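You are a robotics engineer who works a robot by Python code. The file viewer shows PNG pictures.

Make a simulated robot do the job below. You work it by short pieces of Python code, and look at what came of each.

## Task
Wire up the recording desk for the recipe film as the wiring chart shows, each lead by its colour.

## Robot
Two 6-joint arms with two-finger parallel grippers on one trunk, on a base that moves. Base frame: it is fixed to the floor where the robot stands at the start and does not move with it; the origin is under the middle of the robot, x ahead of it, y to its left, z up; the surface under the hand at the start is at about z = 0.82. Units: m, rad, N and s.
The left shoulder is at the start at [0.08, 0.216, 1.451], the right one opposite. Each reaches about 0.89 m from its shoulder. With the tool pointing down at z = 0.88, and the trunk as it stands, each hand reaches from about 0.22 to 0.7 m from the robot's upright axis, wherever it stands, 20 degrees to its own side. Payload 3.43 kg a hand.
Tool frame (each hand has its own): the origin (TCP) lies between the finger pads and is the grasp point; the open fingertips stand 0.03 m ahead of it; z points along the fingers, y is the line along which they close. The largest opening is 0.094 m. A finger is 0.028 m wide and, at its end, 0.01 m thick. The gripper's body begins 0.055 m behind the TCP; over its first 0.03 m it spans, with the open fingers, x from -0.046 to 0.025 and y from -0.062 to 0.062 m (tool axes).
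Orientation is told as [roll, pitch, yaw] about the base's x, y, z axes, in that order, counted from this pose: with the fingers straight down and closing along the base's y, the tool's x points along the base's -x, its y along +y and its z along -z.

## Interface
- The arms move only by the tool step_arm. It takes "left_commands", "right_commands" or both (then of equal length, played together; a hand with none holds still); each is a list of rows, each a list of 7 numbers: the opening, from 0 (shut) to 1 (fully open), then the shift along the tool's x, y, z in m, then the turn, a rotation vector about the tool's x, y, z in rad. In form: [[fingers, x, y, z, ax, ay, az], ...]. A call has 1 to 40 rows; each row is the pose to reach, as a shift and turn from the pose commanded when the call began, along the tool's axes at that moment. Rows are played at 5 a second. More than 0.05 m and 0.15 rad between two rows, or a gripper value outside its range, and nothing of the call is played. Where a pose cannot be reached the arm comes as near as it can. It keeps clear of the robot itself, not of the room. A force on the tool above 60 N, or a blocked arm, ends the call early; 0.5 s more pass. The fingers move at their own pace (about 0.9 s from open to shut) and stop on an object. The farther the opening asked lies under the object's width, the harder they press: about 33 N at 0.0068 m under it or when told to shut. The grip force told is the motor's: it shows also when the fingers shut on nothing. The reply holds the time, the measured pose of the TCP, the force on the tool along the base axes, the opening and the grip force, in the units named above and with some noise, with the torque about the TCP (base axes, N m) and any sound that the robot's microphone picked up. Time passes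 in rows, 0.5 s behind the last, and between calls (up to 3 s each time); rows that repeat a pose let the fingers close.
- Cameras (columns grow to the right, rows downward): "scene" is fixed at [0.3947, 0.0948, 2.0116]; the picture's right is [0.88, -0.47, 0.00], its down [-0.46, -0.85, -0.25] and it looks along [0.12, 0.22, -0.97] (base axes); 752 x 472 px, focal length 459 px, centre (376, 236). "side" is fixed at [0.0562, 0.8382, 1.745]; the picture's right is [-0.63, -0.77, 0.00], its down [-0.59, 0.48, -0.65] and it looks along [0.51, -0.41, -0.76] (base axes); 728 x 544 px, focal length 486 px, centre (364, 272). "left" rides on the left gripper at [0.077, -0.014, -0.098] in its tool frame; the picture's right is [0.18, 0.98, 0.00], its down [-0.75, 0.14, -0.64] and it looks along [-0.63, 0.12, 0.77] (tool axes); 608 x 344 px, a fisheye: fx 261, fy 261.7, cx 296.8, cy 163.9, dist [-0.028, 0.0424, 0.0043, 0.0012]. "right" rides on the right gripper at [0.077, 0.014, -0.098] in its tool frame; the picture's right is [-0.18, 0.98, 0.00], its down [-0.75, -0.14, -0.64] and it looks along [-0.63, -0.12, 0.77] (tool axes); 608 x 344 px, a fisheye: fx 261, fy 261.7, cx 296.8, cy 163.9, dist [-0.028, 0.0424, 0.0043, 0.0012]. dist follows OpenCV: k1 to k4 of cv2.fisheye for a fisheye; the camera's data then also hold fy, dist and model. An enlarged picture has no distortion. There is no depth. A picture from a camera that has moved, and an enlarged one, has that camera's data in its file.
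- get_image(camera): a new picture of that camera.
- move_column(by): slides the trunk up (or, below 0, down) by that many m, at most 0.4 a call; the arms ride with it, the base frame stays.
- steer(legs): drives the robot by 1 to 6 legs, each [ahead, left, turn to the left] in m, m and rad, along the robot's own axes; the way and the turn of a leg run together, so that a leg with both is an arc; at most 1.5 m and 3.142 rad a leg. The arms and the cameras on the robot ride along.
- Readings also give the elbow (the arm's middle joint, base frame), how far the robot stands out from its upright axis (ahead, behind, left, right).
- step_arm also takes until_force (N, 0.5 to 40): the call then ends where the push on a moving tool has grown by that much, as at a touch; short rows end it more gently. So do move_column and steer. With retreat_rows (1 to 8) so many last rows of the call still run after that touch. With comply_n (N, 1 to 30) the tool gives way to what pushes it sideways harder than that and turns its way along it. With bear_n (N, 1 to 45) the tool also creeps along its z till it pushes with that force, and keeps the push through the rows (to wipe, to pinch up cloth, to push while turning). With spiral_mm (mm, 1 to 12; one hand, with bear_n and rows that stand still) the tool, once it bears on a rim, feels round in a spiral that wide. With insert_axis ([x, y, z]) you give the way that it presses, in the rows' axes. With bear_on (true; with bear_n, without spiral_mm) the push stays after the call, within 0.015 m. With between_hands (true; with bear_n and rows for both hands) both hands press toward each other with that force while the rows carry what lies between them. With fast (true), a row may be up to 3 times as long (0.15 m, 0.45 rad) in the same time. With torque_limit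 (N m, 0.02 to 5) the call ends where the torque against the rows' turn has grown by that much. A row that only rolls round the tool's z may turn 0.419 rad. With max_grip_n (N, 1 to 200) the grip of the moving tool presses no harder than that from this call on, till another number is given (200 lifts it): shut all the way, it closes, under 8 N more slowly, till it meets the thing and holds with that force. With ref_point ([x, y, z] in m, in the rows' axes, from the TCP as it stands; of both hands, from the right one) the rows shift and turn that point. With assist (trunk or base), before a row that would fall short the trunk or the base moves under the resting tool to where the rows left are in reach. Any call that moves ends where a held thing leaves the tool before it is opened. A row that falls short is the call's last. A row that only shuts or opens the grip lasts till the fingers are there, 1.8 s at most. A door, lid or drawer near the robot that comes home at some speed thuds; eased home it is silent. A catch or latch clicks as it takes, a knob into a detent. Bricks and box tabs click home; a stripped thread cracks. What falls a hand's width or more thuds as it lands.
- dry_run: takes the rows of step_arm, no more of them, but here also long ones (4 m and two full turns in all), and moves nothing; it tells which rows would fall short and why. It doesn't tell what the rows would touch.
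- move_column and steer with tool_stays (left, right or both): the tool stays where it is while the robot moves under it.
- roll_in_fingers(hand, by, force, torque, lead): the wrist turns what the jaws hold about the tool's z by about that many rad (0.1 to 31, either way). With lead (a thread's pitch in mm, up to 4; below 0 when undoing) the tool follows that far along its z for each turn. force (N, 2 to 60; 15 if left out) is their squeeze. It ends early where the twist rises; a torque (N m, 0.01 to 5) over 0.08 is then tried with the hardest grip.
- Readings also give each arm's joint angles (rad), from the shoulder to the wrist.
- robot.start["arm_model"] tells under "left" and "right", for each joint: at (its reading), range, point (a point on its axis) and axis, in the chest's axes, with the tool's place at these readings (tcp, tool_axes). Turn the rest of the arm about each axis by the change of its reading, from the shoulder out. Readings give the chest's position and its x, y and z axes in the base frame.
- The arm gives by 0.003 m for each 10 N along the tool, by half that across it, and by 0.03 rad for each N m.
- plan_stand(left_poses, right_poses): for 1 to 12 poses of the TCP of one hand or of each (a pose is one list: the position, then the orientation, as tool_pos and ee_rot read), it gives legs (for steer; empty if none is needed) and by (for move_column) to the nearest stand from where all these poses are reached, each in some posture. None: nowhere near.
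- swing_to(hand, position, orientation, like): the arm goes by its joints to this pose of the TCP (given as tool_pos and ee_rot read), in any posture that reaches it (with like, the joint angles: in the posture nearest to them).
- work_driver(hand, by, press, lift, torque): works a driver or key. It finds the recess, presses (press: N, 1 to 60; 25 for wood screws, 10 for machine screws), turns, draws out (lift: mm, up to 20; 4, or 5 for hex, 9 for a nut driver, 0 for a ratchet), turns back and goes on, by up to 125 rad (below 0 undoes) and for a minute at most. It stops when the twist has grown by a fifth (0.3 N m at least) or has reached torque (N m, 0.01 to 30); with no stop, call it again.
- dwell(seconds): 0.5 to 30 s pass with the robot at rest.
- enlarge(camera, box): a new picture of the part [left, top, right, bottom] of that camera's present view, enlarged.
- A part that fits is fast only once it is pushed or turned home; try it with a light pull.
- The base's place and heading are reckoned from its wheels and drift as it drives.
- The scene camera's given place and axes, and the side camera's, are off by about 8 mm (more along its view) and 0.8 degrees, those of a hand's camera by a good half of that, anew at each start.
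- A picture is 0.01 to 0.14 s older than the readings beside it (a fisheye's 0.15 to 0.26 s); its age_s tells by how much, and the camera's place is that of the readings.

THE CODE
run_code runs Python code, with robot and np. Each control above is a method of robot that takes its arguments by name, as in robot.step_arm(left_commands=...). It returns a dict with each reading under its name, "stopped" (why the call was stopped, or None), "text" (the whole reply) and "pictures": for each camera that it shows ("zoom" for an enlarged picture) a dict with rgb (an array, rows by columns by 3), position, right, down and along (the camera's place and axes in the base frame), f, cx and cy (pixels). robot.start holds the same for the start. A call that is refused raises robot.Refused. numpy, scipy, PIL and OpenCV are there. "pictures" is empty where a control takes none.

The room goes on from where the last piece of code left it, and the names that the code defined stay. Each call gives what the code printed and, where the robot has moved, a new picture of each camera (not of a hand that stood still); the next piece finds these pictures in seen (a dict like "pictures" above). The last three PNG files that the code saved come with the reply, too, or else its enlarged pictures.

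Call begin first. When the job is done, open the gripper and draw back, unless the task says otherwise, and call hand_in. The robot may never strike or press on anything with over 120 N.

Request:
begin()

```text
The code runs in /workdir/runs/start0.
time: 0.0
left_tool_pos: [0.2625, 0.2881, 1.0005]
left_ee_rot: [-0.001, -0.002, -0.001]
left_ft_force: [0.7, 0.0, 0.6]
left_moment: [0.01, 0.03, 0.02]
left_width: 0.094
left_gripper_force: 0.0
left_joint angles: [0.375, -0.4, 0.0, 2.41, 0.002, -2.011, -0.375]
left_elbow: [-0.0165, 0.1794, 1.1036]
right_tool_pos: [0.5512, -0.0153, 0.9998]
right_ee_rot: [0.0, 0.001, 0.002]
right_ft_force: [0.3, -0.1, -0.1]
right_moment: [0.02, 0.02, 0.02]
right_width: 0.0938
right_gripper_force: 0.1
right_joint angles: [-0.403, 0.473, 0.0, 1.401, 0.0, -1.874, 0.403]
right_elbow: [0.2657, -0.1398, 1.1473]
trunk travel left (down, up): [-0.783, 0.057]
robot x, y, heading: [0.0035, -0.0024, -0.002]
stands out: [0.601, 0.332, 0.35, 0.307]
chest position: [0.0, -0.0002, 1.4512]
chest axes: [[1.0, 0.0, -0.0002], [0.0, 1.0, 0.0], [0.0002, 0.0, 1.0]]
at 0 s; pictures: scene, right, left, side
```

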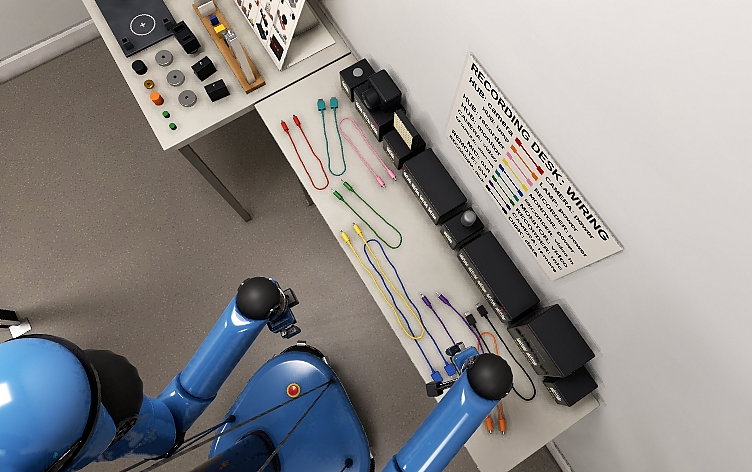

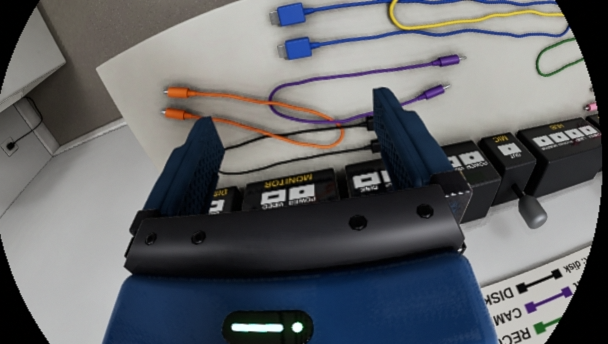

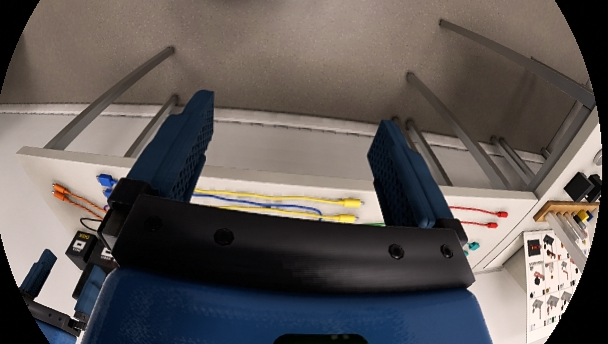

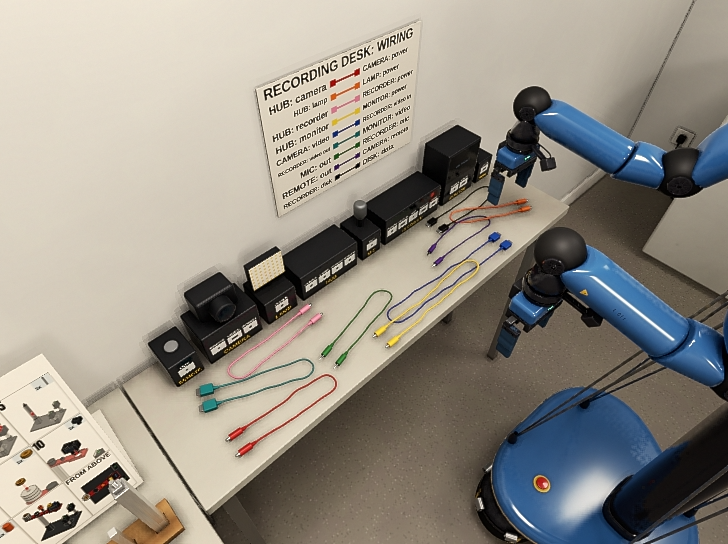

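```python
from PIL import Image
import cv2, time
print(robot.start.keys())
print(robot.start['arm_model'])
def sv(p,name):
    Image.fromarray(p['rgb']).save(name)
r=robot.enlarge(camera='side', box=[245,10,435,225]); print(r['text']); sv(r['pictures']['zoom'],'a.png')
print({k:v for k,v in r['pictures']['zoom'].items() if k!='rgb'}, r['pictures']['zoom']['rgb'].shape)
r=robot.enlarge(camera='side', box=[140,230,340,410]); sv(r['pictures']['zoom'],'b.png')
r=robot.enlarge(camera='side', box=[310,120,510,290]); sv(r['pictures']['zoom'],'c.png')
```

```text
dict_keys(['stopped', 'text', 'time', 'left_tool_pos', 'left_ee_rot', 'left_ft_force', 'left_moment', 'left_width', 'left_gripper_force', 'left_joint angles', 'left_elbow', 'right_tool_pos', 'right_ee_rot', 'right_ft_force', 'right_moment', 'right_width', 'right_gripper_force', 'right_joint angles', 'right_elbow', 'trunk travel left (down, up)', 'robot x, y, heading', 'stands out', 'chest position', 'chest axes', 'pictures', 'arm_model'])
{'left': {'at': [0.37594, -0.39933, 0.0, 2.41047, 0.00122, -2.0101, -0.3749], 'range': [[-1.8675, 1.8675], [-1.15192, 2.16421], [0.0, 0.0], [0.03491, 2.56563], [-2.86234, 2.86234], [-2.00713, 2.00713], [-3.00197, 3.00197]], 'point': [[0.0797, 0.2156, 0.1021], [0.0798, 0.2156, 0.0002], [0.0404, 0.2, -0.0999], [-0.0196, 0.1764, -0.3481], [0.0806, 0.2159, -0.3382], [0.2623, 0.2876, -0.2462], [0.2624, 0.2876, -0.3162]], 'axis': [[-0.0002, 0.0, 1.0], [0.3671, -0.9302, 0.0], [0.0, 0.0, 0.0], [0.3671, -0.9302, 0.0], [-0.8414, -0.3321, -0.4264], [0.3666, -0.9304, 0.0012], [-0.0016, 0.0006, 1.0]], 'slides': [False, False, False, False, False, False, False], 'tcp': [0.2626, 0.2875, -0.4512], 'tool_axes': [[-1.0, -0.0004, -0.0016], [-0.0004, 1.0, -0.0006], [0.0016, -0.0006, -1.0]]}, 'right': {'at':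 [-0.40265, 0.47229, 0.0, 1.40167, -0.00017, -1.87379, 0.40265], 'range': [[-1.8675, 1.8675], [-1.15192, 2.16421], [0.0, 0.0], [0.03491, 2.56563], [-2.86234, 2.86234], [-2.00713, 2.00713], [-3.00197, 3.00197]], 'point': [[0.0797, -0.2157, 0.1021], [0.0798, -0.2157, 0.0002], [0.1253, -0.1963, -0.0966], [0.2618, -0.1382, -0.3057], [0.3612, -0.0958, -0.3107], [0.5508, -0.0151, -0.2462], [0.5508, -0.0151, -0.3162]], 'axis': [[0.0002, 0.0, -1.0], [0.3918, -0.92, 0.0], [0.0, 0.0, 0.0], [0.3918, -0.92, 0.0], [0.878, 0.3739, 0.2987], [0.3918, -0.9201, 0.0001], [0.0003, 0.0, -1.0]], 'slides': [False, False, False, False, False, False, False], 'tcp': [0.5509, -0.0151, -0.4512], 'tool_axes': [[-1.0, 0.0, -0.0003], [0.0, 1.0, 0.0], [0.0003, 0.0, -1.0]]}}
2.53 times; it has an f, cx and cy of its own
{'position': array([0.0562, 0.8382, 1.745 ]), 'right': array([-0.6326, -0.7745,  0.    ]), 'down': array([-0.587 ,  0.4795, -0.6523]), 'along': array([ 0.5052, -0.4126, -0.758 ]), 'f': 1229.6, 'cx': 424.7, 'cy': 662.9, 'age_s': 0.042} (544, 728, 3)
at 0 s; pictures: a.png, b.png, c.png
```

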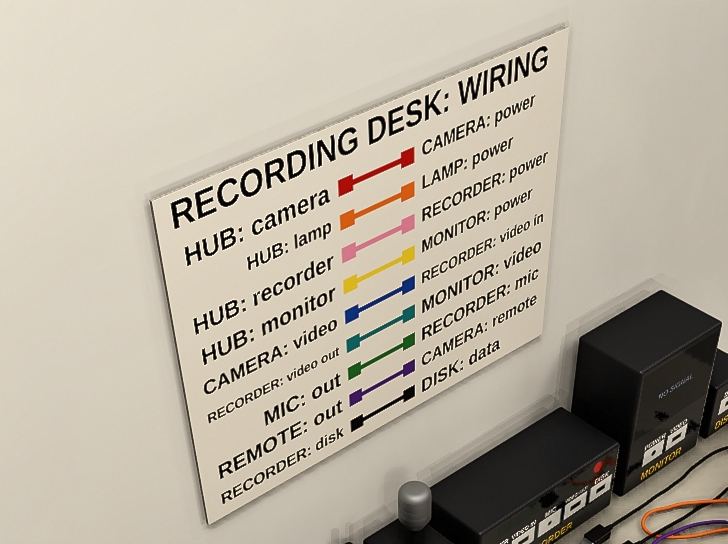

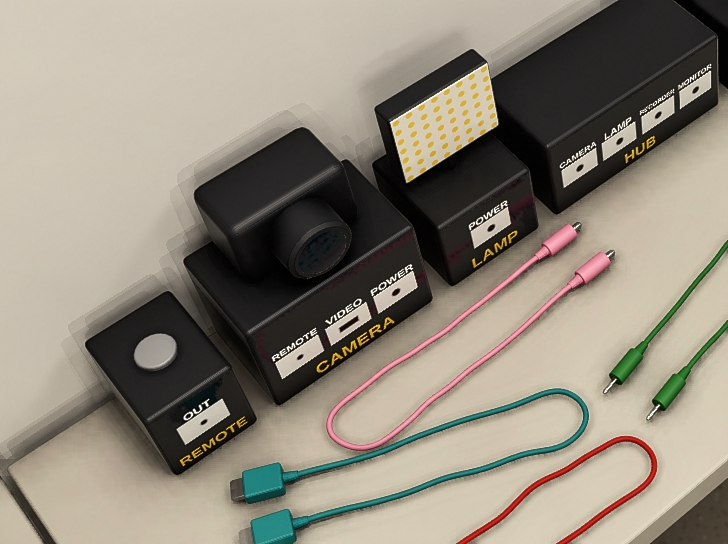

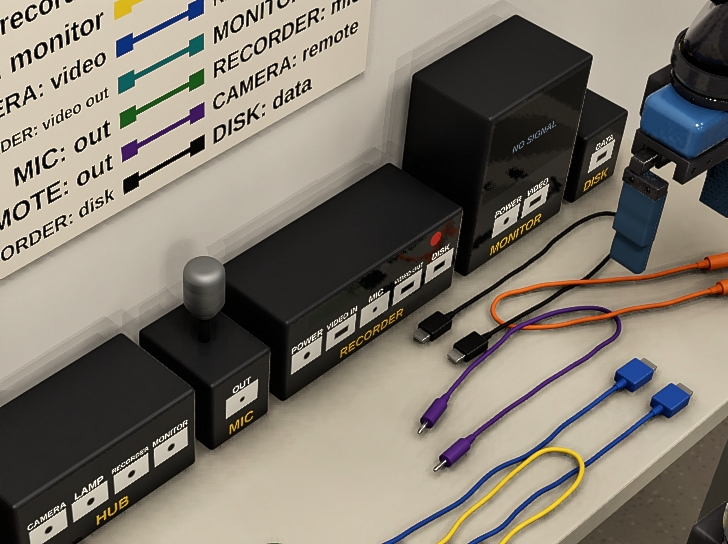

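```python
r=robot.enlarge(camera='scene', box=[260,50,460,220]); sv(r['pictures']['zoom'],'a.png')
r=robot.enlarge(camera='scene', box=[320,170,520,340]); sv(r['pictures']['zoom'],'b.png')
r=robot.enlarge(camera='scene', box=[400,270,620,450]); sv(r['pictures']['zoom'],'c.png')
for k,p in robot.start['pictures'].items(): print(k,{a:b for a,b in p.items() if a!='rgb'})
```

```text
scene {'position': array([0.3947, 0.0948, 2.0116]), 'right': array([ 0.8819, -0.4715,  0.    ]), 'down': array([-0.4559, -0.8528, -0.2548]), 'along': array([ 0.1201,  0.2247, -0.967 ]), 'f': 459.4, 'cx': 376.0, 'cy': 236.0, 'age_s': 0.041}
right {'position': array([4.7480e-01, 1.0000e-03, 1.0984e+00]), 'right': array([ 1.826e-01,  9.832e-01, -1.000e-04]), 'down': array([ 0.7536, -0.1399,  0.6423]), 'along': array([ 0.6315, -0.1174, -0.7665]), 'f': 261.0, 'cx': 296.8, 'cy': 163.9, 'fy': 261.7, 'dist': array([-0.028 ,  0.0424,  0.0043,  0.0012]), 'model': 'fisheye', 'age_s': 0.231}
left {'position': array([0.186 , 0.2744, 1.0978]), 'right': array([-1.850e-01,  9.827e-01, -3.000e-04]), 'down': array([0.7529, 0.1419, 0.6427]), 'along': array([ 0.6316,  0.1186, -0.7662]), 'f': 261.0, 'cx': 296.8, 'cy': 163.9, 'fy': 261.7, 'dist': array([-0.028 ,  0.0424,  0.0043,  0.0012]), 'model': 'fisheye', 'age_s': 0.177}
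side {'position': array([0.0562, 0.8382, 1.745 ]), 'right': array([-0.6326, -0.7745,  0.    ]), 'down': array([-0.587 ,  0.4795, -0.6523]), 'along': array([ 0.5052, -0.4126, -0.758 ]), 'f': 486.0, 'cx': 364.0, 'cy': 272.0, 'age_s': 0.042}
at 0 s; pictures: a.png, b.png, c.png
```

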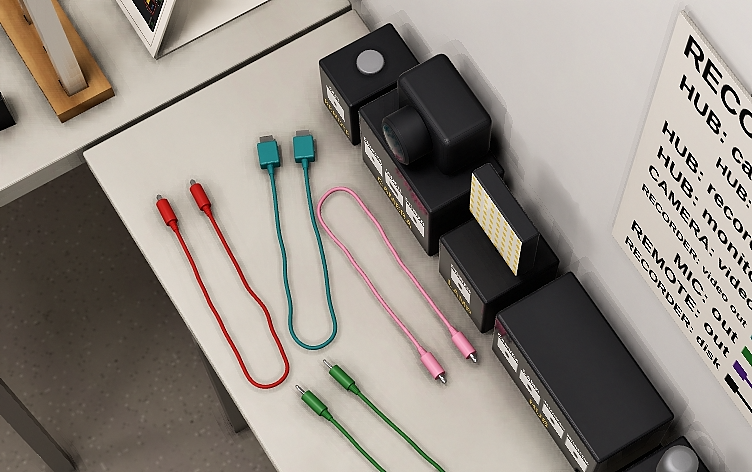

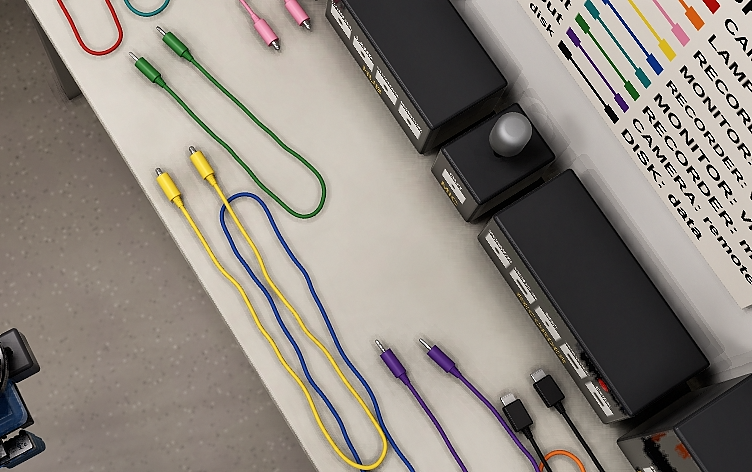

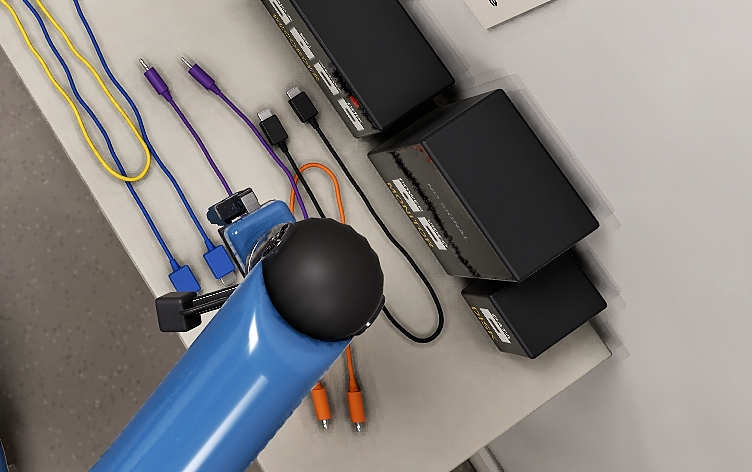

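```python
from scipy.spatial.transform import Rotation as Rot
np.set_printoptions(precision=4, suppress=True, linewidth=160)
def ray(p,u,v):
    if p.get('model')=='fisheye':
        K=np.array([[p['f'],0,p['cx']],[0,p['fy'],p['cy']],[0,0,1.]])
        xd=np.array([(u-p['cx'])/p['f'],(v-p['cy'])/p['fy']]); td=np.linalg.norm(xd); k=p['dist']; t=td
        for _ in range(20):
            t2=t*t; f=t*(1+k[0]*t2+k[1]*t2**2+k[2]*t2**3+k[3]*t2**4)-td
            df=1+3*k[0]*t2+5*k[1]*t2**2+7*k[2]*t2**3+9*k[3]*t2**4
            t-=f/df
        c=np.array([*(xd/max(td,1e-12)*np.sin(t)),np.cos(t)])
    else:
        c=np.array([(u-p['cx'])/p['f'],(v-p['cy'])/p['f'],1.])
    d=c[0]*np.array(p['right'])+c[1]*np.array(p['down'])+c[2]*np.array(p['along'])
    return np.array(p['position'],float), d/np.linalg.norm(d)
def proj(p,X):
    d=np.asarray(X,float)-p['position']; c=np.array([d@p['right'],d@p['down'],d@p['along']])
    if p.get('model')=='fisheye':
        r=np.hypot(c[0],c[1]); t=np.arctan2(r,c[2]); k=p['dist']; t2=t*t
        td=t*(1+k[0]*t2+k[1]*t2**2+k[2]*t2**3+k[3]*t2**4)
        return np.array([p['cx']+p['f']*td*c[0]/max(r,1e-12), p['cy']+p['fy']*td*c[1]/max(r,1e-12)])
    return np.array([p['cx']+p['f']*c[0]/c[2], p['cy']+p['f']*c[1]/c[2]])
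def onz(p,u,v,z):
    o,d=ray(p,u,v); return o+d*(z-o[2])/d[2]
def tri(obs):
    A=np.zeros((3,3));b=np.zeros(3); rs=[ray(*o) for o in obs]
    for o,d in rs:
        M=np.eye(3)-np.outer(d,d);A+=M;b+=M@o
    X=np.linalg.solve(A,b)
    return X,[float(np.linalg.norm(np.cross(X-o,d))) for o,d in rs]
S0=robot.start['pictures']
sc=S0['scene'];sd=S0['side']
for n,a,b in [('desk near-left corner',(255,106),(207,514)),('far right corner',(599,403),(540,180))]:
    print(n,tri([(sc,*a),(sd,*b)]), onz(sc,*a,0.82), onz(sd,*b,0.82))
print(onz(sd,568,208,.82), onz(sd,121,381,.82))
def Z(cam,box):
    return robot.enlarge(camera=cam,box=list(box))['pictures']['zoom']
zb=Z('side',[140,230,340,410]); zc=Z('side',[310,120,510,290])
za=Z('scene',[260,50,460,220]); zd=Z('scene',[320,170,520,340]); ze=Z('scene',[400,270,620,450])
for n,a,b in [('remote',(zb,203,422),(za,335,109)),('cam remote',(zb,300,357),(za,372,163)),('cam power',(zb,396,291),(za,415,222)),('lamp',(zb,491,227),(za,461,284)),('hub cam',(zb,580,168),(za,508,357)),('hub mon',(zc,171,446),(zd,411,119)),('mic',(zc,242,398),(zd,452,186)),('rec pow',(zc,306,355),(zd,497,249)),('rec disk',(zc,440,265),(zd,598,400)),('mon pow',(zc,505,220),(ze,405,194)),('disk',(zc,601,158),(ze,494,324)),
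  ('green plug',(zb,625,365),(za,341,377)),('teal',(zb,263,483),(za,303,148)),('purple',(zc,435,412),(zd,441,358))]:
    print(n,tri([a,b]))
```

```text
desk near-left corner (array([0.4208, 0.9036, 0.7896]), [0.0038675202821963676, 0.0038675202821962565]) [0.4171 0.8807 0.82  ] [0.4127 0.9034 0.82  ]
far right corner (array([ 0.7071, -0.264 ,  0.8591]), [0.10084506825303838, 0.1008450682530382]) [ 0.8248 -0.2585  0.82  ] [ 0.6207 -0.3045  0.82  ]
[ 0.4924 -0.264   0.82  ] [0.7618 0.9223 0.82  ]
remote (array([0.6747, 0.7997, 0.8424]), [0.008650375527333502, 0.008650375527333228])
cam remote (array([0.6782, 0.7237, 0.8451]), [0.007662201150993032, 0.007662201150993175])
cam power (array([0.6845, 0.6427, 0.8465]), [0.006476823072051111, 0.006476823072050993])
lamp (array([0.6902, 0.5584, 0.8493]), [0.004129863770689635, 0.004129863770689814])
hub cam (array([0.6958, 0.4708, 0.8458]), [0.005552499087476703, 0.005552499087476335])
hub mon (array([0.7039, 0.3515, 0.8503]), [0.003098263279345473, 0.0030982632793454474])
mic (array([0.7057, 0.2765, 0.8522]), [0.004596523414637832, 0.004596523414637727])
rec pow (array([0.7116, 0.2043, 0.8511]), [0.0038725678374581774, 0.00387256783745808])
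rec disk (array([0.7205, 0.0423, 0.8521]), [0.004146783686038955, 0.004146783686038732])
mon pow (array([ 0.727 , -0.0442,  0.8527]), [0.003741699776424436, 0.0037416997764244744])
disk (array([ 0.7362, -0.1812,  0.8492]), [0.0029558631162865407, 0.0029558631162863993])
green plug (array([0.5456, 0.5402, 0.815 ]), [0.0050286183957666515, 0.005028618395766621])
teal (array([0.6282, 0.7892, 0.8129]), [0.005610472516410363, 0.005610472516410373])
purple (array([0.6206, 0.1424, 0.8172]), [0.003197081006822383, 0.0031970810068223028])
at 0 s; pictures: 010_zoom.png, 011_zoom.png, 012_zoom.png
```

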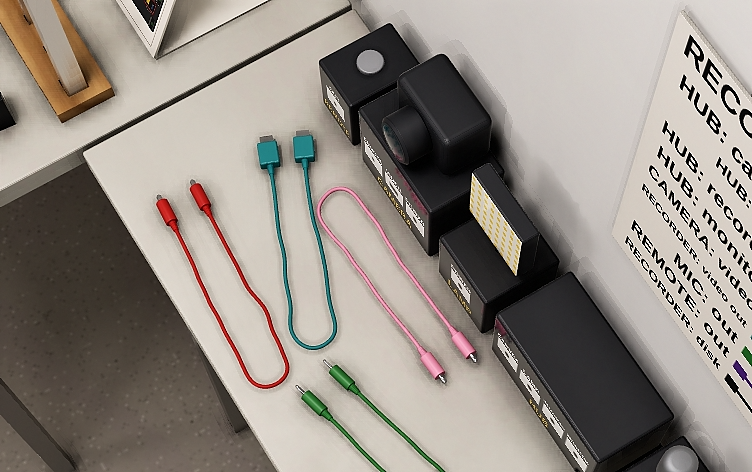

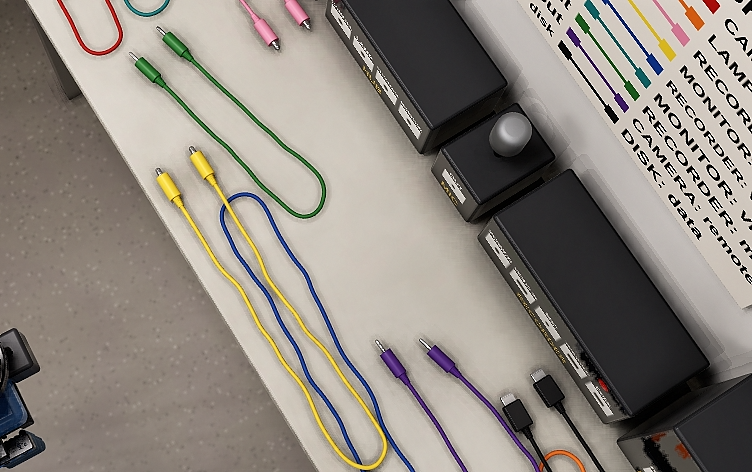

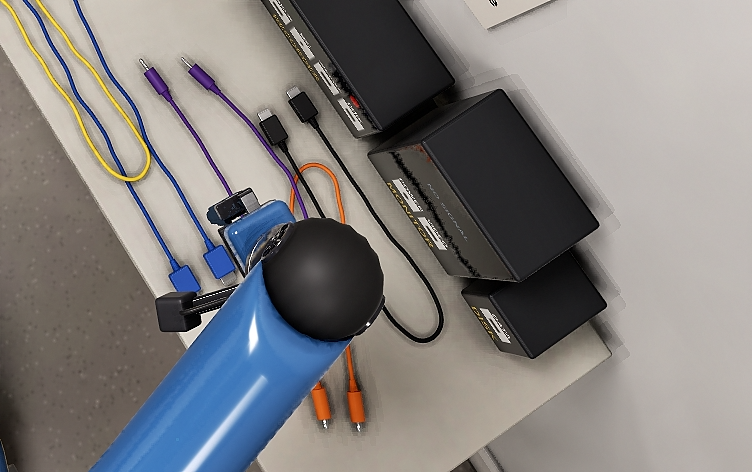

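```python
from scipy.optimize import least_squares
R0=np.diag([-1.,1,-1])
def e2R(e): return Rot.from_euler('xyz',e).as_matrix()@R0
def R2e(R): return Rot.from_matrix(R@R0).as_euler('xyz')
def rv(v): return Rot.from_rotvec(v).as_matrix()
def rlog(R): return Rot.from_matrix(R).as_rotvec()
AM=robot.start['arm_model']
JI=[0,1,3,4,5,6]
def rod(a,t):
    K=np.array([[0,-a[2],a[1]],[a[2],0,-a[0]],[-a[1],a[0],0]]); return np.eye(3)+np.sin(t)*K+(1-np.cos(t))*K@K
def fk(h,q,pts=False):
    m=AM[h]; R=np.eye(3);t=np.zeros(3);P=[];A=[]
    for i in JI:
        a=np.array(m['axis'][i]);a=a/np.linalg.norm(a);p=np.array(m['point'][i])
        P.append(R@p+t);A.append(R@a)
        Ri=rod(a,q[i]-m['at'][i]); t=t+R@(p-Ri@p); R=R@Ri
    T=R@np.array(m['tcp'])+t; RR=R@np.array(m['tool_axes']).T
    return (T,RR,np.array(P),np.array(A)) if pts else (T,RR)
def ik(h,p,R,q0,chest,head):
    Rc=rod(np.array([0,0,1.]),head); pl=Rc.T@(np.array(p)-chest); Rl=Rc.T@R
    q=np.array(q0,float); rg=np.array(AM[h]['range'])
    for it in range(60):
        T,RR,P,A=fk(h,q,True)
        e=np.r_[pl-T,0.3*rlog(Rl@RR.T)]
        if np.linalg.norm(e)<1e-4: break
        J=np.vstack([np.cross(A,T-P).T,0.3*A.T])
        dq=J.T@np.linalg.solve(J@J.T+1e-4*np.eye(6),e)
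        dq*=min(1,0.4/np.abs(dq).max())
        q[JI]+=dq; q=np.clip(q,rg[:,0],rg[:,1])
    marg=np.minimum(q-rg[:,0],rg[:,1]-q)[JI].min()
    return q,np.linalg.norm(e),marg
def Rtool(yaw,tilt):  # plug points along yaw; tool leans back by tilt
    return e2R([0,-tilt,yaw])
print(Rtool(0,0.5))
a0=0.063
socks={'remote':.80,'camR':.724,'lamp':.558,'hubM':.351,'recP':.204,'recD':.042,'monV':-.084,'disk':-.181}
plugs={'red':(.50,.78,90),'teal':(.61,.79,70),'pink':(.63,.50,-80),'green':(.53,.54,100),'yellow':(.48,.42,90),'blue':(.52,-.03,-85),'purple':(.60,.14,95),'black':(.67,.07,92),'orange':(.61,-.2,-110)}
qs={'left':[0,0.3,0,1.6,0,-1.6,0],'right':[0,0.3,0,1.6,0,-1.6,0]}
for chest in [np.array([0.106,0.272,1.40]),np.array([0.106,0.272,1.32])]:
  print(chest)
  for h in ['left','right']:
    for n,y in socks.items():
        x=0.705-(y-.31)*a0
        q,e,m=ik(h,[x-0.035,y,0.868],Rtool(a0,0.5),qs[h],chest,a0); print(h,n,q.round(2),round(e,3),round(m,2))
    for n,(x,y,yw) in plugs.items():
        q,e,m=ik(h,[x,y,0.85],Rtool(np.radians(yw),0.5),qs[h],chest,a0); print(h,n,q.round(2),round(e,3),round(m,2))
```

```text
[[-0.8776  0.      0.4794]
 [ 0.      1.      0.    ]
 [-0.4794  0.     -0.8776]]
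[0.106 0.272 1.4  ]
left remote [ 0.62  0.35  0.    1.27  0.3  -1.21 -0.67] 0.0 0.8
left camR [ 0.48  0.22  0.    1.44  0.24 -1.22 -0.51] 0.0 0.78
left lamp [ 0.09  0.09  0.    1.61  0.05 -1.21 -0.1 ] 0.0 0.8
left hubM [-0.42  0.19  0.    1.49 -0.21 -1.22  0.44] 0.0 0.79
left recP [-0.69  0.43  0.    1.14 -0.33 -1.19  0.76] 0.0 0.82
left recD [-0.89  0.81  0.    0.51 -0.41 -1.02  1.04] 0.028 0.47
left monV [-1.    0.87  0.    0.51 -0.35 -1.09  1.06] 0.116 0.47
left disk [-1.07  0.91  0.    0.51 -0.32 -1.13  1.08] 0.189 0.47
left red [ 0.46  0.06  0.    1.59 -0.43 -1.4   1.07] 0.0 0.6
left teal [ 0.41  0.28  0.    1.31 -0.36 -1.23  0.81] 0.0 0.78
left pink [ 0.17  0.28  0.    1.31  0.5  -1.61 -1.61] 0.0 0.39
left green [-0.19  0.06  0.    1.59 -0.49 -1.79  1.8 ] 0.0 0.22
left yellow [-0.57 -0.01  0.    1.68 -0.46 -1.89  1.98] 0.0 0.12
left blue [-0.96  0.61  0.    0.78  0.32 -0.99 -0.71] 0.0 0.74
left purple [-0.86  0.77  0.    0.57 -0.29 -1.7   2.47] 0.041 0.3
left black [-0.87  0.89  0.    0.43 -0.28 -1.68  2.43] 0.125 0.33
left orange [-0.97  0.84  0.    0.57  0.33 -1.08 -1.04] 0.157 0.53
right remote [-1.07  0.91  0.    0.51 -0.32 -1.13  1.08] 0.192 0.47
right camR [-1.02  0.88  0.    0.51 -0.35 -1.1   1.07] 0.135 0.47
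right lamp [-0.88  0.81  0.    0.51 -0.42 -1.01  1.03] 0.018 0.47
right hubM [-0.59  0.31  0.    1.31 -0.29 -1.22  0.63] 0.0 0.79
right recP [-0.28  0.13  0.    1.57 -0.14 -1.21  0.3 ] 0.0 0.79
right recD [ 0.13  0.09  0.    1.61  0.07 -1.21 -0.14] 0.0 0.8
right monV [ 0.43  0.19  0.    1.48  0.21 -1.22 -0.45] 0.0 0.79
right disk [ 0.62  0.34  0.    1.28  0.3  -1.21 -0.66] 0.0 0.8
right red [-1.06  1.06  0.    0.03  0.24 -0.64 -0.57] 0.102 0.0
right teal [-0.97  0.87  0.    0.5   0.07 -0.85 -0.19] 0.142 0.47
right pink [-0.85  0.87  0.    0.43 -0.32 -1.63  2.35] 0.086 0.38
right green [-0.77  0.49  0.    0.98  0.42 -1.18 -1.02] 0.0 0.82
right yellow [-0.68  0.07  0.    1.58  0.37 -1.31 -0.86] 0.0 0.69
right blue [ 0.04 -0.12  0.    1.79 -0.5  -1.62  1.47] 0.0 0.38
right purple [ 0.11  0.15  0.    1.48  0.5  -1.69 -1.66] 0.0 0.32
right black [ 0.25  0.37  0.    1.17  0.49 -1.65 -1.78] 0.0 0.36
right orange [ 0.43  0.35  0.    1.2  -0.5  -1.55  1.57] 0.0 0.46
[0.106 0.272 1.32 ]
left remote [ 0.62  0.36  0.    1.5   0.29 -1.45 -0.6 ] 0.0 0.56
left camR [ 0.48  0.25  0.    1.66  0.22 -1.46 -0.45] 0.0 0.55
left lamp [ 0.09  0.12  0.    1.83  0.04 -1.45 -0.09] 0.0 0.56
left hubM [-0.42  0.21  0.    1.71 -0.2  -1.46  0.39] 0.0 0.55
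left recP [-0.69  0.43  0.    1.39 -0.31 -1.43  0.67] 0.0 0.58
left recD [-0.89  0.9   0.    0.54 -0.42 -1.15  1.01] 0.0 0.5
left monV [-1.    1.19  0.    0.03 -0.42 -0.97  1.16] 0.088 0.0
left disk [-1.06  0.93  0.    0.61 -0.39 -1.11  1.09] 0.146 0.58
left red [ 0.46  0.08  0.    1.82 -0.43 -1.63  0.96] 0.0 0.38
left teal [ 0.41  0.28  0.    1.55 -0.34 -1.46  0.72] 0.0 0.55
left pink [ 0.17  0.28  0.    1.55  0.52 -1.83 -1.49] 0.0 0.18
left green [-0.19  0.08  0.    1.82 -0.53 -2.01  1.67] 0.0 0.0
left yellow [-0.57  0.01  0.    1.91 -0.51 -2.01  1.85] 0.039 0.0
left blue [-0.96  0.56  0.    1.12  0.28 -1.26 -0.62] 0.0 0.74
left purple [-0.86  1.09  0.    0.11 -0.3  -1.59  2.51] 0.008 0.08
left black [-0.87  0.99  0.    0.43 -0.29 -1.77  2.41] 0.094 0.24
left orange [-0.97  1.19  0.    0.03  0.39 -0.95 -1.15] 0.133 0.0
right remote [-1.06  0.93  0.    0.61 -0.39 -1.12  1.09] 0.15 0.58
right camR [-1.02  1.2   0.    0.03 -0.41 -0.98  1.17] 0.108 0.0
right lamp [-0.88  0.82  0.    0.7  -0.4  -1.21  0.96] 0.0 0.66
right hubM [-0.59  0.33  0.    1.54 -0.27 -1.45  0.56] 0.0 0.56
right recP [-0.28  0.16  0.    1.78 -0.13 -1.46  0.26] 0.0 0.55
right recD [ 0.13  0.12  0.    1.82  0.06 -1.45 -0.12] 0.0 0.55
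right monV [ 0.43  0.22  0.    1.7   0.2  -1.46 -0.4 ] 0.0 0.55
right disk [ 0.62  0.35  0.    1.51  0.28 -1.45 -0.59] 0.0 0.56
right red [-1.06  1.13  0.    0.08  0.25 -0.76 -0.57] 0.069 0.04
right teal [-0.97  1.18  0.    0.03  0.09 -0.7  -0.22] 0.112 0.0
right pink [-0.85  0.96  0.    0.43 -0.34 -1.72  2.32] 0.053 0.28
right green [-0.77  0.47  0.    1.27  0.39 -1.43 -0.91] 0.0 0.58
right yellow [-0.68  0.09  0.    1.81  0.36 -1.55 -0.77] 0.0 0.46
right blue [ 0.04 -0.1   0.    2.02 -0.52 -1.84  1.34] 0.0 0.16
right purple [ 0.11  0.16  0.    1.71  0.53 -1.9  -1.54] 0.0 0.1
right black [ 0.25  0.37  0.    1.43  0.51 -1.87 -1.66] 0.0 0.13
right orange [ 0.43  0.35  0.    1.46 -0.51 -1.77  1.44] 0.0 0.24
at 0 s; pictures: none, as the robot has not moved
```

```python
ST={'r':robot.start}
GR={'left':1.0,'right':1.0}
def upd(r):
    if 'left_tool_pos' in r: ST['r']=r
    return r
def pose(h,r=None):
    r=r or ST['r']; return np.array(r[h+'_tool_pos']), e2R(r[h+'_ee_rot'])
def brief(r,hs=('left','right')):
    s='t=%.1f stop=%s'%(r['time'],r['stopped'])
    for h in hs:
        s+='\n  %s p=%s e=%s F=%s M=%s w=%.4f gf=%.1f'%(h,np.array(r[h+'_tool_pos']),np.array(r[h+'_ee_rot']),np.array(r[h+'_ft_force']),np.array(r[h+'_moment']),r[h+'_width'],r[h+'_gripper_force'])
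    print(s)
def mkrows(h,wps,g=None,step=0.03,astep=0.12,n=None):
    p0,Ra=pose(h); rows=[]; pp,Rp=p0,Ra
    g=GR[h] if g is None else g
    for p,R in wps:
        p=np.array(p,float); R=Rp if R is None else R
        w=rlog(Rp.T@R)
        k=n or max(1,int(np.ceil(max(np.linalg.norm(p-pp)/step,np.linalg.norm(w)/astep))))
        for i in range(1,k+1):
            s=i/k; pi=pp+(p-pp)*s; Ri=Rp@rv(w*s)
            rows.append([float(g),*map(float,Ra.T@(pi-p0)),*map(float,rlog(Ra.T@Ri))])
        pp,Rp=p,R
    return rows
def move(h,p,R=None,g=None,step=0.03,astep=0.12,hold=0,quiet=False,via=(),**kw):
    if g is not None: GR[h]=g
    rows=mkrows(h,list(via)+[(p,R)],None,step,astep)
    rows+= [rows[-1]]*hold
    assert len(rows)<=40, len(rows)
    r=upd(robot.step_arm(**{h+'_commands':rows},**kw))
    if not quiet or r['stopped']: brief(r,(h,))
    return r
r=move('right',[0.40,-0.15,1.06],e2R([0,0,0]))
print(r['text']); print(r['pictures'].keys())
r=move('left',[0.38,0.25,1.06],e2R([0,-0.3,0]))
r=upd(robot.steer(legs=[[0.10,0.275,0.0],[0,0,0.064]])); print(r['text'])
r=upd(robot.move_column(by=-0.03)); print(r['text'])
```

```text
t=1.8 stop=None
  right p=[ 0.5041 -0.0531  1.0174] e=[0.    0.001 0.002] F=[0.3 0.8 0.3] M=[-0.02 -0.03  0.  ] w=0.0938 gf=0.0
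time: 1.8
left_tool_pos: [0.2627, 0.2882, 1.0001]
left_ee_rot: [-0.001, -0.002, -0.001]
left_ft_force: [-0.4, 0.7, 0.0]
left_moment: [-0.01, -0.03, -0.02]
left_width: 0.094
left_gripper_force: 0.0
left_joint angles: [0.375, -0.4, 0.0, 2.41, 0.002, -2.009, -0.375]
left_elbow: [-0.0165, 0.1794, 1.1036]
right_tool_pos: [0.5041, -0.0531, 1.0174]
right_ee_rot: [0.0, 0.001, 0.002]
right_ft_force: [0.3, 0.8, 0.3]
right_moment: [-0.02, -0.03, 0.0]
right_width: 0.0938
right_gripper_force: 0.0
right_joint angles: [-0.365, 0.326, 0.0, 1.686, 0.0, -2.012, 0.365]
right_elbow: [0.2228, -0.1642, 1.1206]
right hand out of reach, approached as far as the arm can: row 3 (row 3: joint 5 at its end (1 is at the shoulder); short by 0.017 m and 0.0 rad)
right joints allow a turn about the tool's z of: [2.618, -3.316]
trunk travel left (down, up): [-0.783, 0.057]
robot x, y, heading: [0.0035, -0.0024, -0.002]
stands out: [0.556, 0.332, 0.35, 0.306]
chest position: [0.0002, -0.0001, 1.4512]
chest axes: [[1.0, 0.0, -0.0003], [0.0, 1.0, -0.0002], [0.0003, 0.0002, 1.0]]
dict_keys([])
t=3.3 stop=None
  left p=[0.3803 0.2488 1.0581] e=[-0.001 -0.301  0.004] F=[ 0.2 -1.  -0.2] M=[ 0.03 -0.02 -0.02] w=0.0940 gf=0.0
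time: 6.1
left_tool_pos: [0.4626, 0.5453, 1.0594]
left_ee_rot: [0.001, -0.3, 0.072]
left_ft_force: [-0.7, -0.7, 0.4]
left_moment: [0.01, -0.02, -0.02]
left_width: 0.094
left_gripper_force: 0.0
left_joint angles: [0.143, -0.187, 0.0, 2.421, 0.045, -1.937, -0.117]
left_elbow: [0.1359, 0.4863, 1.0871]
right_tool_pos: [0.6081, 0.2496, 1.0175]
right_ee_rot: [0.004, -0.001, 0.07]
right_ft_force: [-0.4, -0.2, 0.6]
right_moment: [-0.01, -0.01, 0.0]
right_width: 0.0938
right_gripper_force: 0.0
right_joint angles: [-0.361, 0.325, 0.0, 1.689, 0.002, -2.012, 0.363]
right_elbow: [0.3322, 0.1246, 1.119]
trunk travel left (down, up): [-0.783, 0.057]
robot x, y, heading: [0.0961, 0.2691, 0.069]
stands out: [0.555, 0.397, 0.377, 0.378]
chest position: [0.0997, 0.2686, 1.4508]
chest axes: [[0.9976, 0.069, 0.0], [-0.069, 0.9976, 0.0014], [0.0001, -0.0014, 1.0]]
time: 7.1
left_tool_pos: [0.4628, 0.5468, 1.0293]
left_ee_rot: [-0.002, -0.303, 0.073]
left_ft_force: [-0.1, 0.0, 0.2]
left_moment: [0.01, -0.01, 0.01]
left_width: 0.094
left_gripper_force: 0.0
left_joint angles: [0.143, -0.185, 0.0, 2.421, 0.045, -1.937, -0.117]
left_elbow: [0.1367, 0.4872, 1.0592]
right_tool_pos: [0.607, 0.2515, 0.9883]
right_ee_rot: [0.002, -0.001, 0.07]
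right_ft_force: [0.5, -0.2, 0.0]
right_moment: [0.0, 0.02, 0.0]
right_width: 0.0938
right_gripper_force: 0.0
right_joint angles: [-0.361, 0.325, 0.0, 1.689, 0.002, -2.011, 0.361]
right_elbow: [0.3326, 0.1233, 1.0898]
trunk travel left (down, up): [-0.753, 0.087]
robot x, y, heading: [0.0961, 0.2694, 0.069]
stands out: [0.555, 0.397, 0.377, 0.378]
chest position: [0.1003, 0.2705, 1.4209]
chest axes: [[0.9976, 0.069, 0.0], [-0.069, 0.9976, -0.0002], [0.0, 0.0002, 1.0]]
at 7 s; pictures: scene, right, left, side
```

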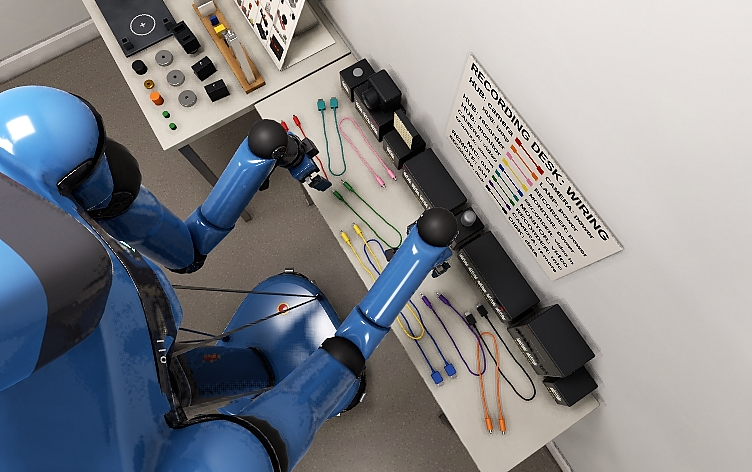

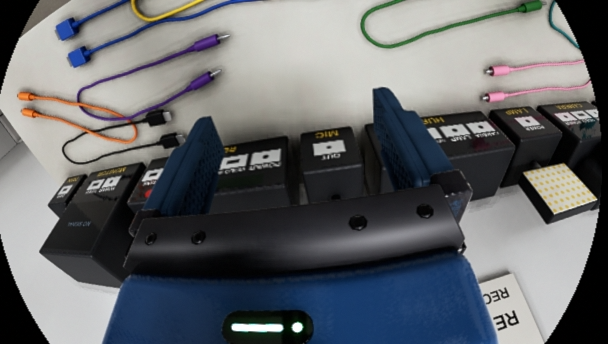

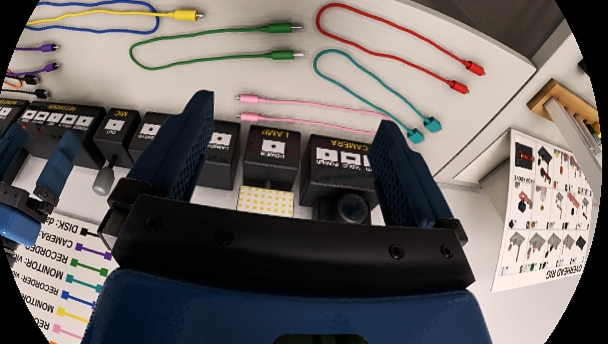

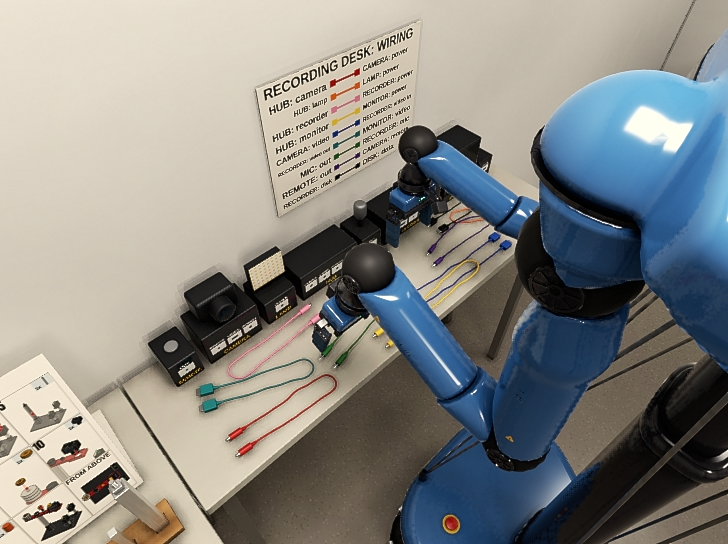

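```python
def chest(r=None):
    r=r or ST['r']; A=np.array(r['chest axes']); return np.array(r['chest position']), np.arctan2(A[0][1],A[0][0])
def reach(h,wps,verbose=True):
    c,hd=chest(); q=np.array(ST['r'][h+'_joint angles']); pp,Rp=pose(h); worst=(0,9)
    for p,R in wps:
        p=np.array(p,float); R=Rp if R is None else R; w=rlog(Rp.T@R)
        k=max(1,int(np.ceil(max(np.linalg.norm(p-pp)/0.04,np.linalg.norm(w)/0.2))))
        for i in range(1,k+1):
            q,e,m=ik(h,pp+(p-pp)*i/k,Rp@rv(w*i/k),q,c,hd); worst=(max(worst[0],e),min(worst[1],m))
        pp,Rp=p,R
    return worst,q
def move(h,p,R=None,g=None,step=0.03,astep=0.12,hold=0,quiet=False,via=(),check=True,**kw):
    wps=list(via)+[(p,R)]
    if check:
        w,q=reach(h,wps)
        assert w[0]<0.003, ('unreachable',w,q)
    if g is not None: GR[h]=g
    rows=mkrows(h,wps,None,step,astep)
    rows+= [rows[-1]]*hold
    assert len(rows)<=40, len(rows)
    r=upd(robot.step_arm(**{h+'_commands':rows},**kw))
    if not quiet or r['stopped']: brief(r,(h,))
    for l in r['text'].split('\n'):
        if any(k in l for k in ('reach','sound','heard','short')): print('  !!',l)
    return r
# desk frame: u toward wall (0 at socket faces), v along desk (about base y)
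A0=0.063; O0=np.array([0.705,0.31,0.0])
def D(u,v,z): return np.array([O0[0]+u*np.cos(A0)-(v-.31)*np.sin(A0), O0[1]+u*np.sin(A0)+(v-.31)*np.cos(A0), z])
def toD(p):
    d=np.array(p)-O0; return np.array([d[0]*np.cos(A0)+d[1]*np.sin(A0), -d[0]*np.sin(A0)+d[1]*np.cos(A0)+.31, p[2]])
move('right',D(-0.10,0.125,0.91),Rtool(A0,0.45),via=[(D(-0.11,0.125,0.98),Rtool(A0,0.45))])
move('left',D(-0.10,0.42,0.91),Rtool(A0,0.45))
zl=Z('left',[200,60,400,220]); sv(zl,'a.png'); print({a:b for a,b in zl.items() if a!='rgb'},zl['rgb'].shape)
zr=Z('right',[200,60,400,220]); sv(zr,'b.png'); print({a:b for a,b in zr.items() if a!='rgb'})
p=robot.get_image(camera='left'); print(p.keys()); print({a:b for a,b in p['pictures']['left'].items() if a!='rgb'})
```

```text
t=9.8 stop=None
  right p=[0.6183 0.1194 0.9113] e=[ 0.001 -0.451  0.067] F=[-0.7  0.6 -0.9] M=[ 0.02 -0.01 -0.01] w=0.0938 gf=0.0
t=12.0 stop=None
  left p=[0.5986 0.416  0.9094] e=[ 0.006 -0.448  0.061] F=[ 0.8 -0.4 -0.3] M=[0. 0. 0.] w=0.0940 gf=0.1
{'position': array([0.4903, 0.394 , 0.9627]), 'right': array([-0.2275,  0.9707, -0.0762]), 'down': array([0.391 , 0.1627, 0.9059]), 'along': array([ 0.8918,  0.1763, -0.4166]), 'f': 707.2, 'cx': 293.0, 'cy': 380.2, 'age_s': 0.18} (608, 608, 3)
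{'position': array([0.5062, 0.1272, 0.9663]), 'right': array([0.1011, 0.9917, 0.0793]), 'down': array([ 0.4058, -0.1138,  0.9069]), 'along': array([ 0.9084, -0.0596, -0.4139]), 'f': 707.2, 'cx': 293.0, 'cy': 380.2, 'age_s': 0.234}
dict_keys(['stopped', 'text', 'taken', 'pictures'])
{'position': array([0.4903, 0.394 , 0.9627]), 'right': array([-0.2275,  0.9707, -0.0762]), 'down': array([0.391 , 0.1627, 0.9059]), 'along': array([ 0.8918,  0.1763, -0.4166]), 'f': 261.0, 'cx': 296.8, 'cy': 163.9, 'fy': 261.7, 'dist': array([-0.028 ,  0.0424,  0.0043,  0.0012]), 'model': 'fisheye', 'age_s': 0.18}
at 12 s; pictures: scene, right, left, side, a.png, b.png
```

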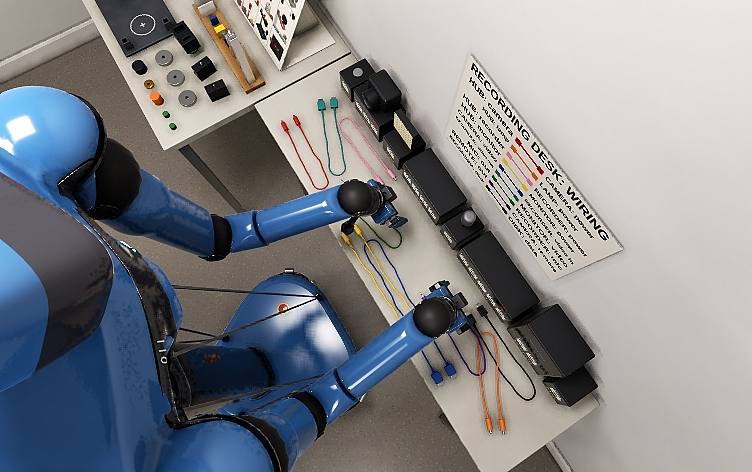

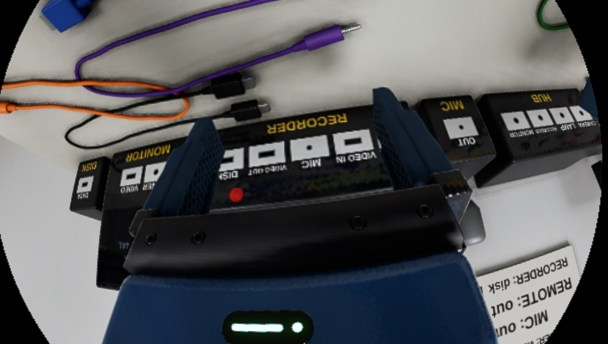

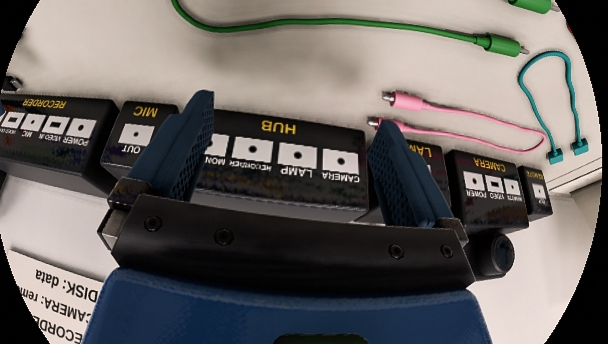

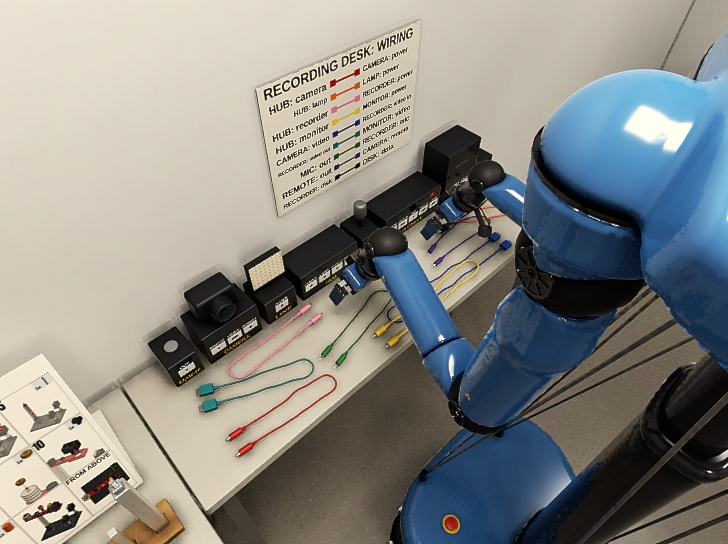

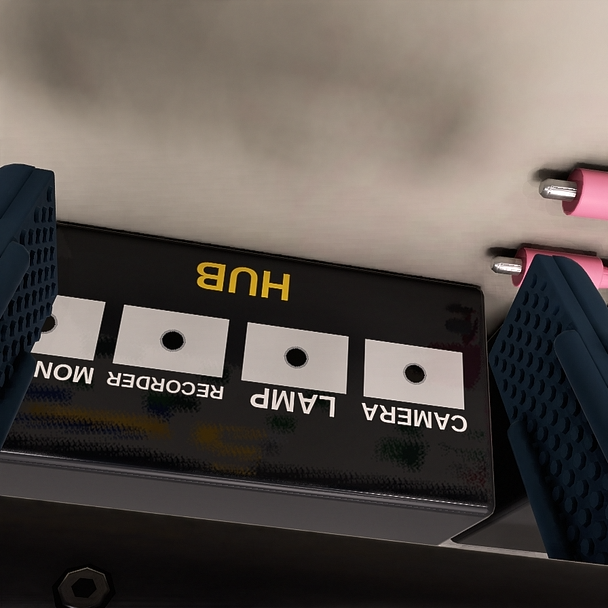

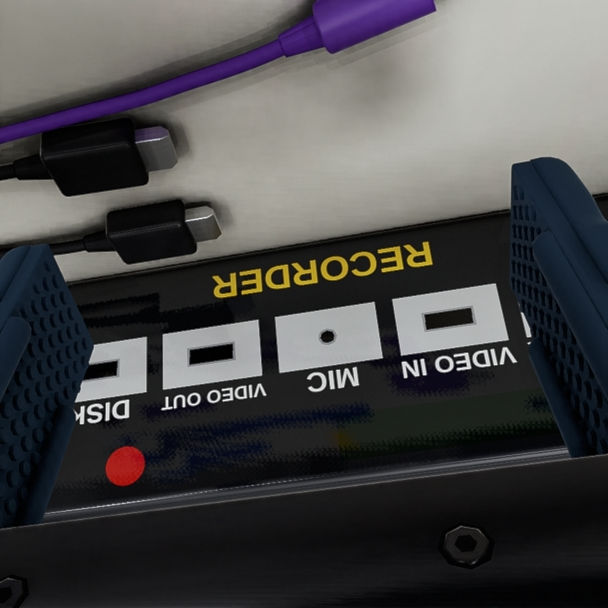

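```python
SN=['remote','camR','camV','camP','lamp','hubC','hubL','hubR','hubM','mic','recP','recVI','recM','recVO','recD','monP','monV','disk']
SV=[.80,.724,.683,.643,.558,.471,.431,.391,.351,.276,.204,.164,.123,.083,.042,-.044,-.084,-.181]
SK={n:D(0,v,0.85) for n,v in zip(SN,SV)}
def holes(z):
    g=z['rgb'].astype(float).min(2); g=cv2.GaussianBlur(g,(0,0),0.7)
    m=(g>95).astype(np.uint8)
    cs,hi=cv2.findContours(m,cv2.RETR_CCOMP,cv2.CHAIN_APPROX_NONE); out=[]
    if hi is None: return out
    for i,c in enumerate(cs):
        par=hi[0][i][3]
        if par<0: continue
        a=cv2.contourArea(c); A=cv2.contourArea(cs[par])
        if a<25 or A<900 or A>60000 or not(0.012<a/A<0.25): continue
        if A/cv2.contourArea(cv2.convexHull(cs[par]))<0.93: continue
        M=cv2.moments(c); Mp=cv2.moments(cs[par])
        c0=np.array([M['m10']/M['m00'],M['m01']/M['m00']]); c1=np.array([Mp['m10']/Mp['m00'],Mp['m01']/Mp['m00']])
        if np.linalg.norm(c0-c1)>0.07*np.sqrt(A): continue
        out.append(c0)
    return out
OBS=[]
def survey(h):
    k=0
    for box in ([110,40,310,240],[290,40,490,240]):
        z=Z(h,box); cam={a:b for a,b in z.items() if a!='rgb'}
        for c in holes(z):
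            o,d=ray(z,*c); best=min(SN,key=lambda n:np.linalg.norm(np.cross(SK[n]-o,d)))
            e=np.linalg.norm(np.cross(SK[best]-o,d))
            if e<0.017: OBS.append((h,best,cam,c)); k+=1
    return k
t0=time.time()
print(survey('left'),survey('right'),time.time()-t0)
for h,n,cam,c in OBS:
    o,d=ray(cam,*c); od=toD(o); dd=toD(o+d)-od; print(h,n,od-dd*od[0]/dd[0])
```

```text
5 5 5.419283390045166
left hubR [0.     0.3945 0.8578]
left mic [0.     0.2771 0.8586]
left camV [0.     0.6927 0.8555]
left camP [0.     0.6513 0.8559]
left hubC [0.     0.4764 0.8573]
right monV [ 0.     -0.0832  0.856 ]
right recVO [0.     0.0855 0.8559]
right recM [0.     0.1257 0.8557]
right recVI [0.     0.1659 0.8558]
right mic [0.     0.2786 0.8557]
at 12 s; pictures: 025_zoom.png, 026_zoom.png, 027_zoom.png
```

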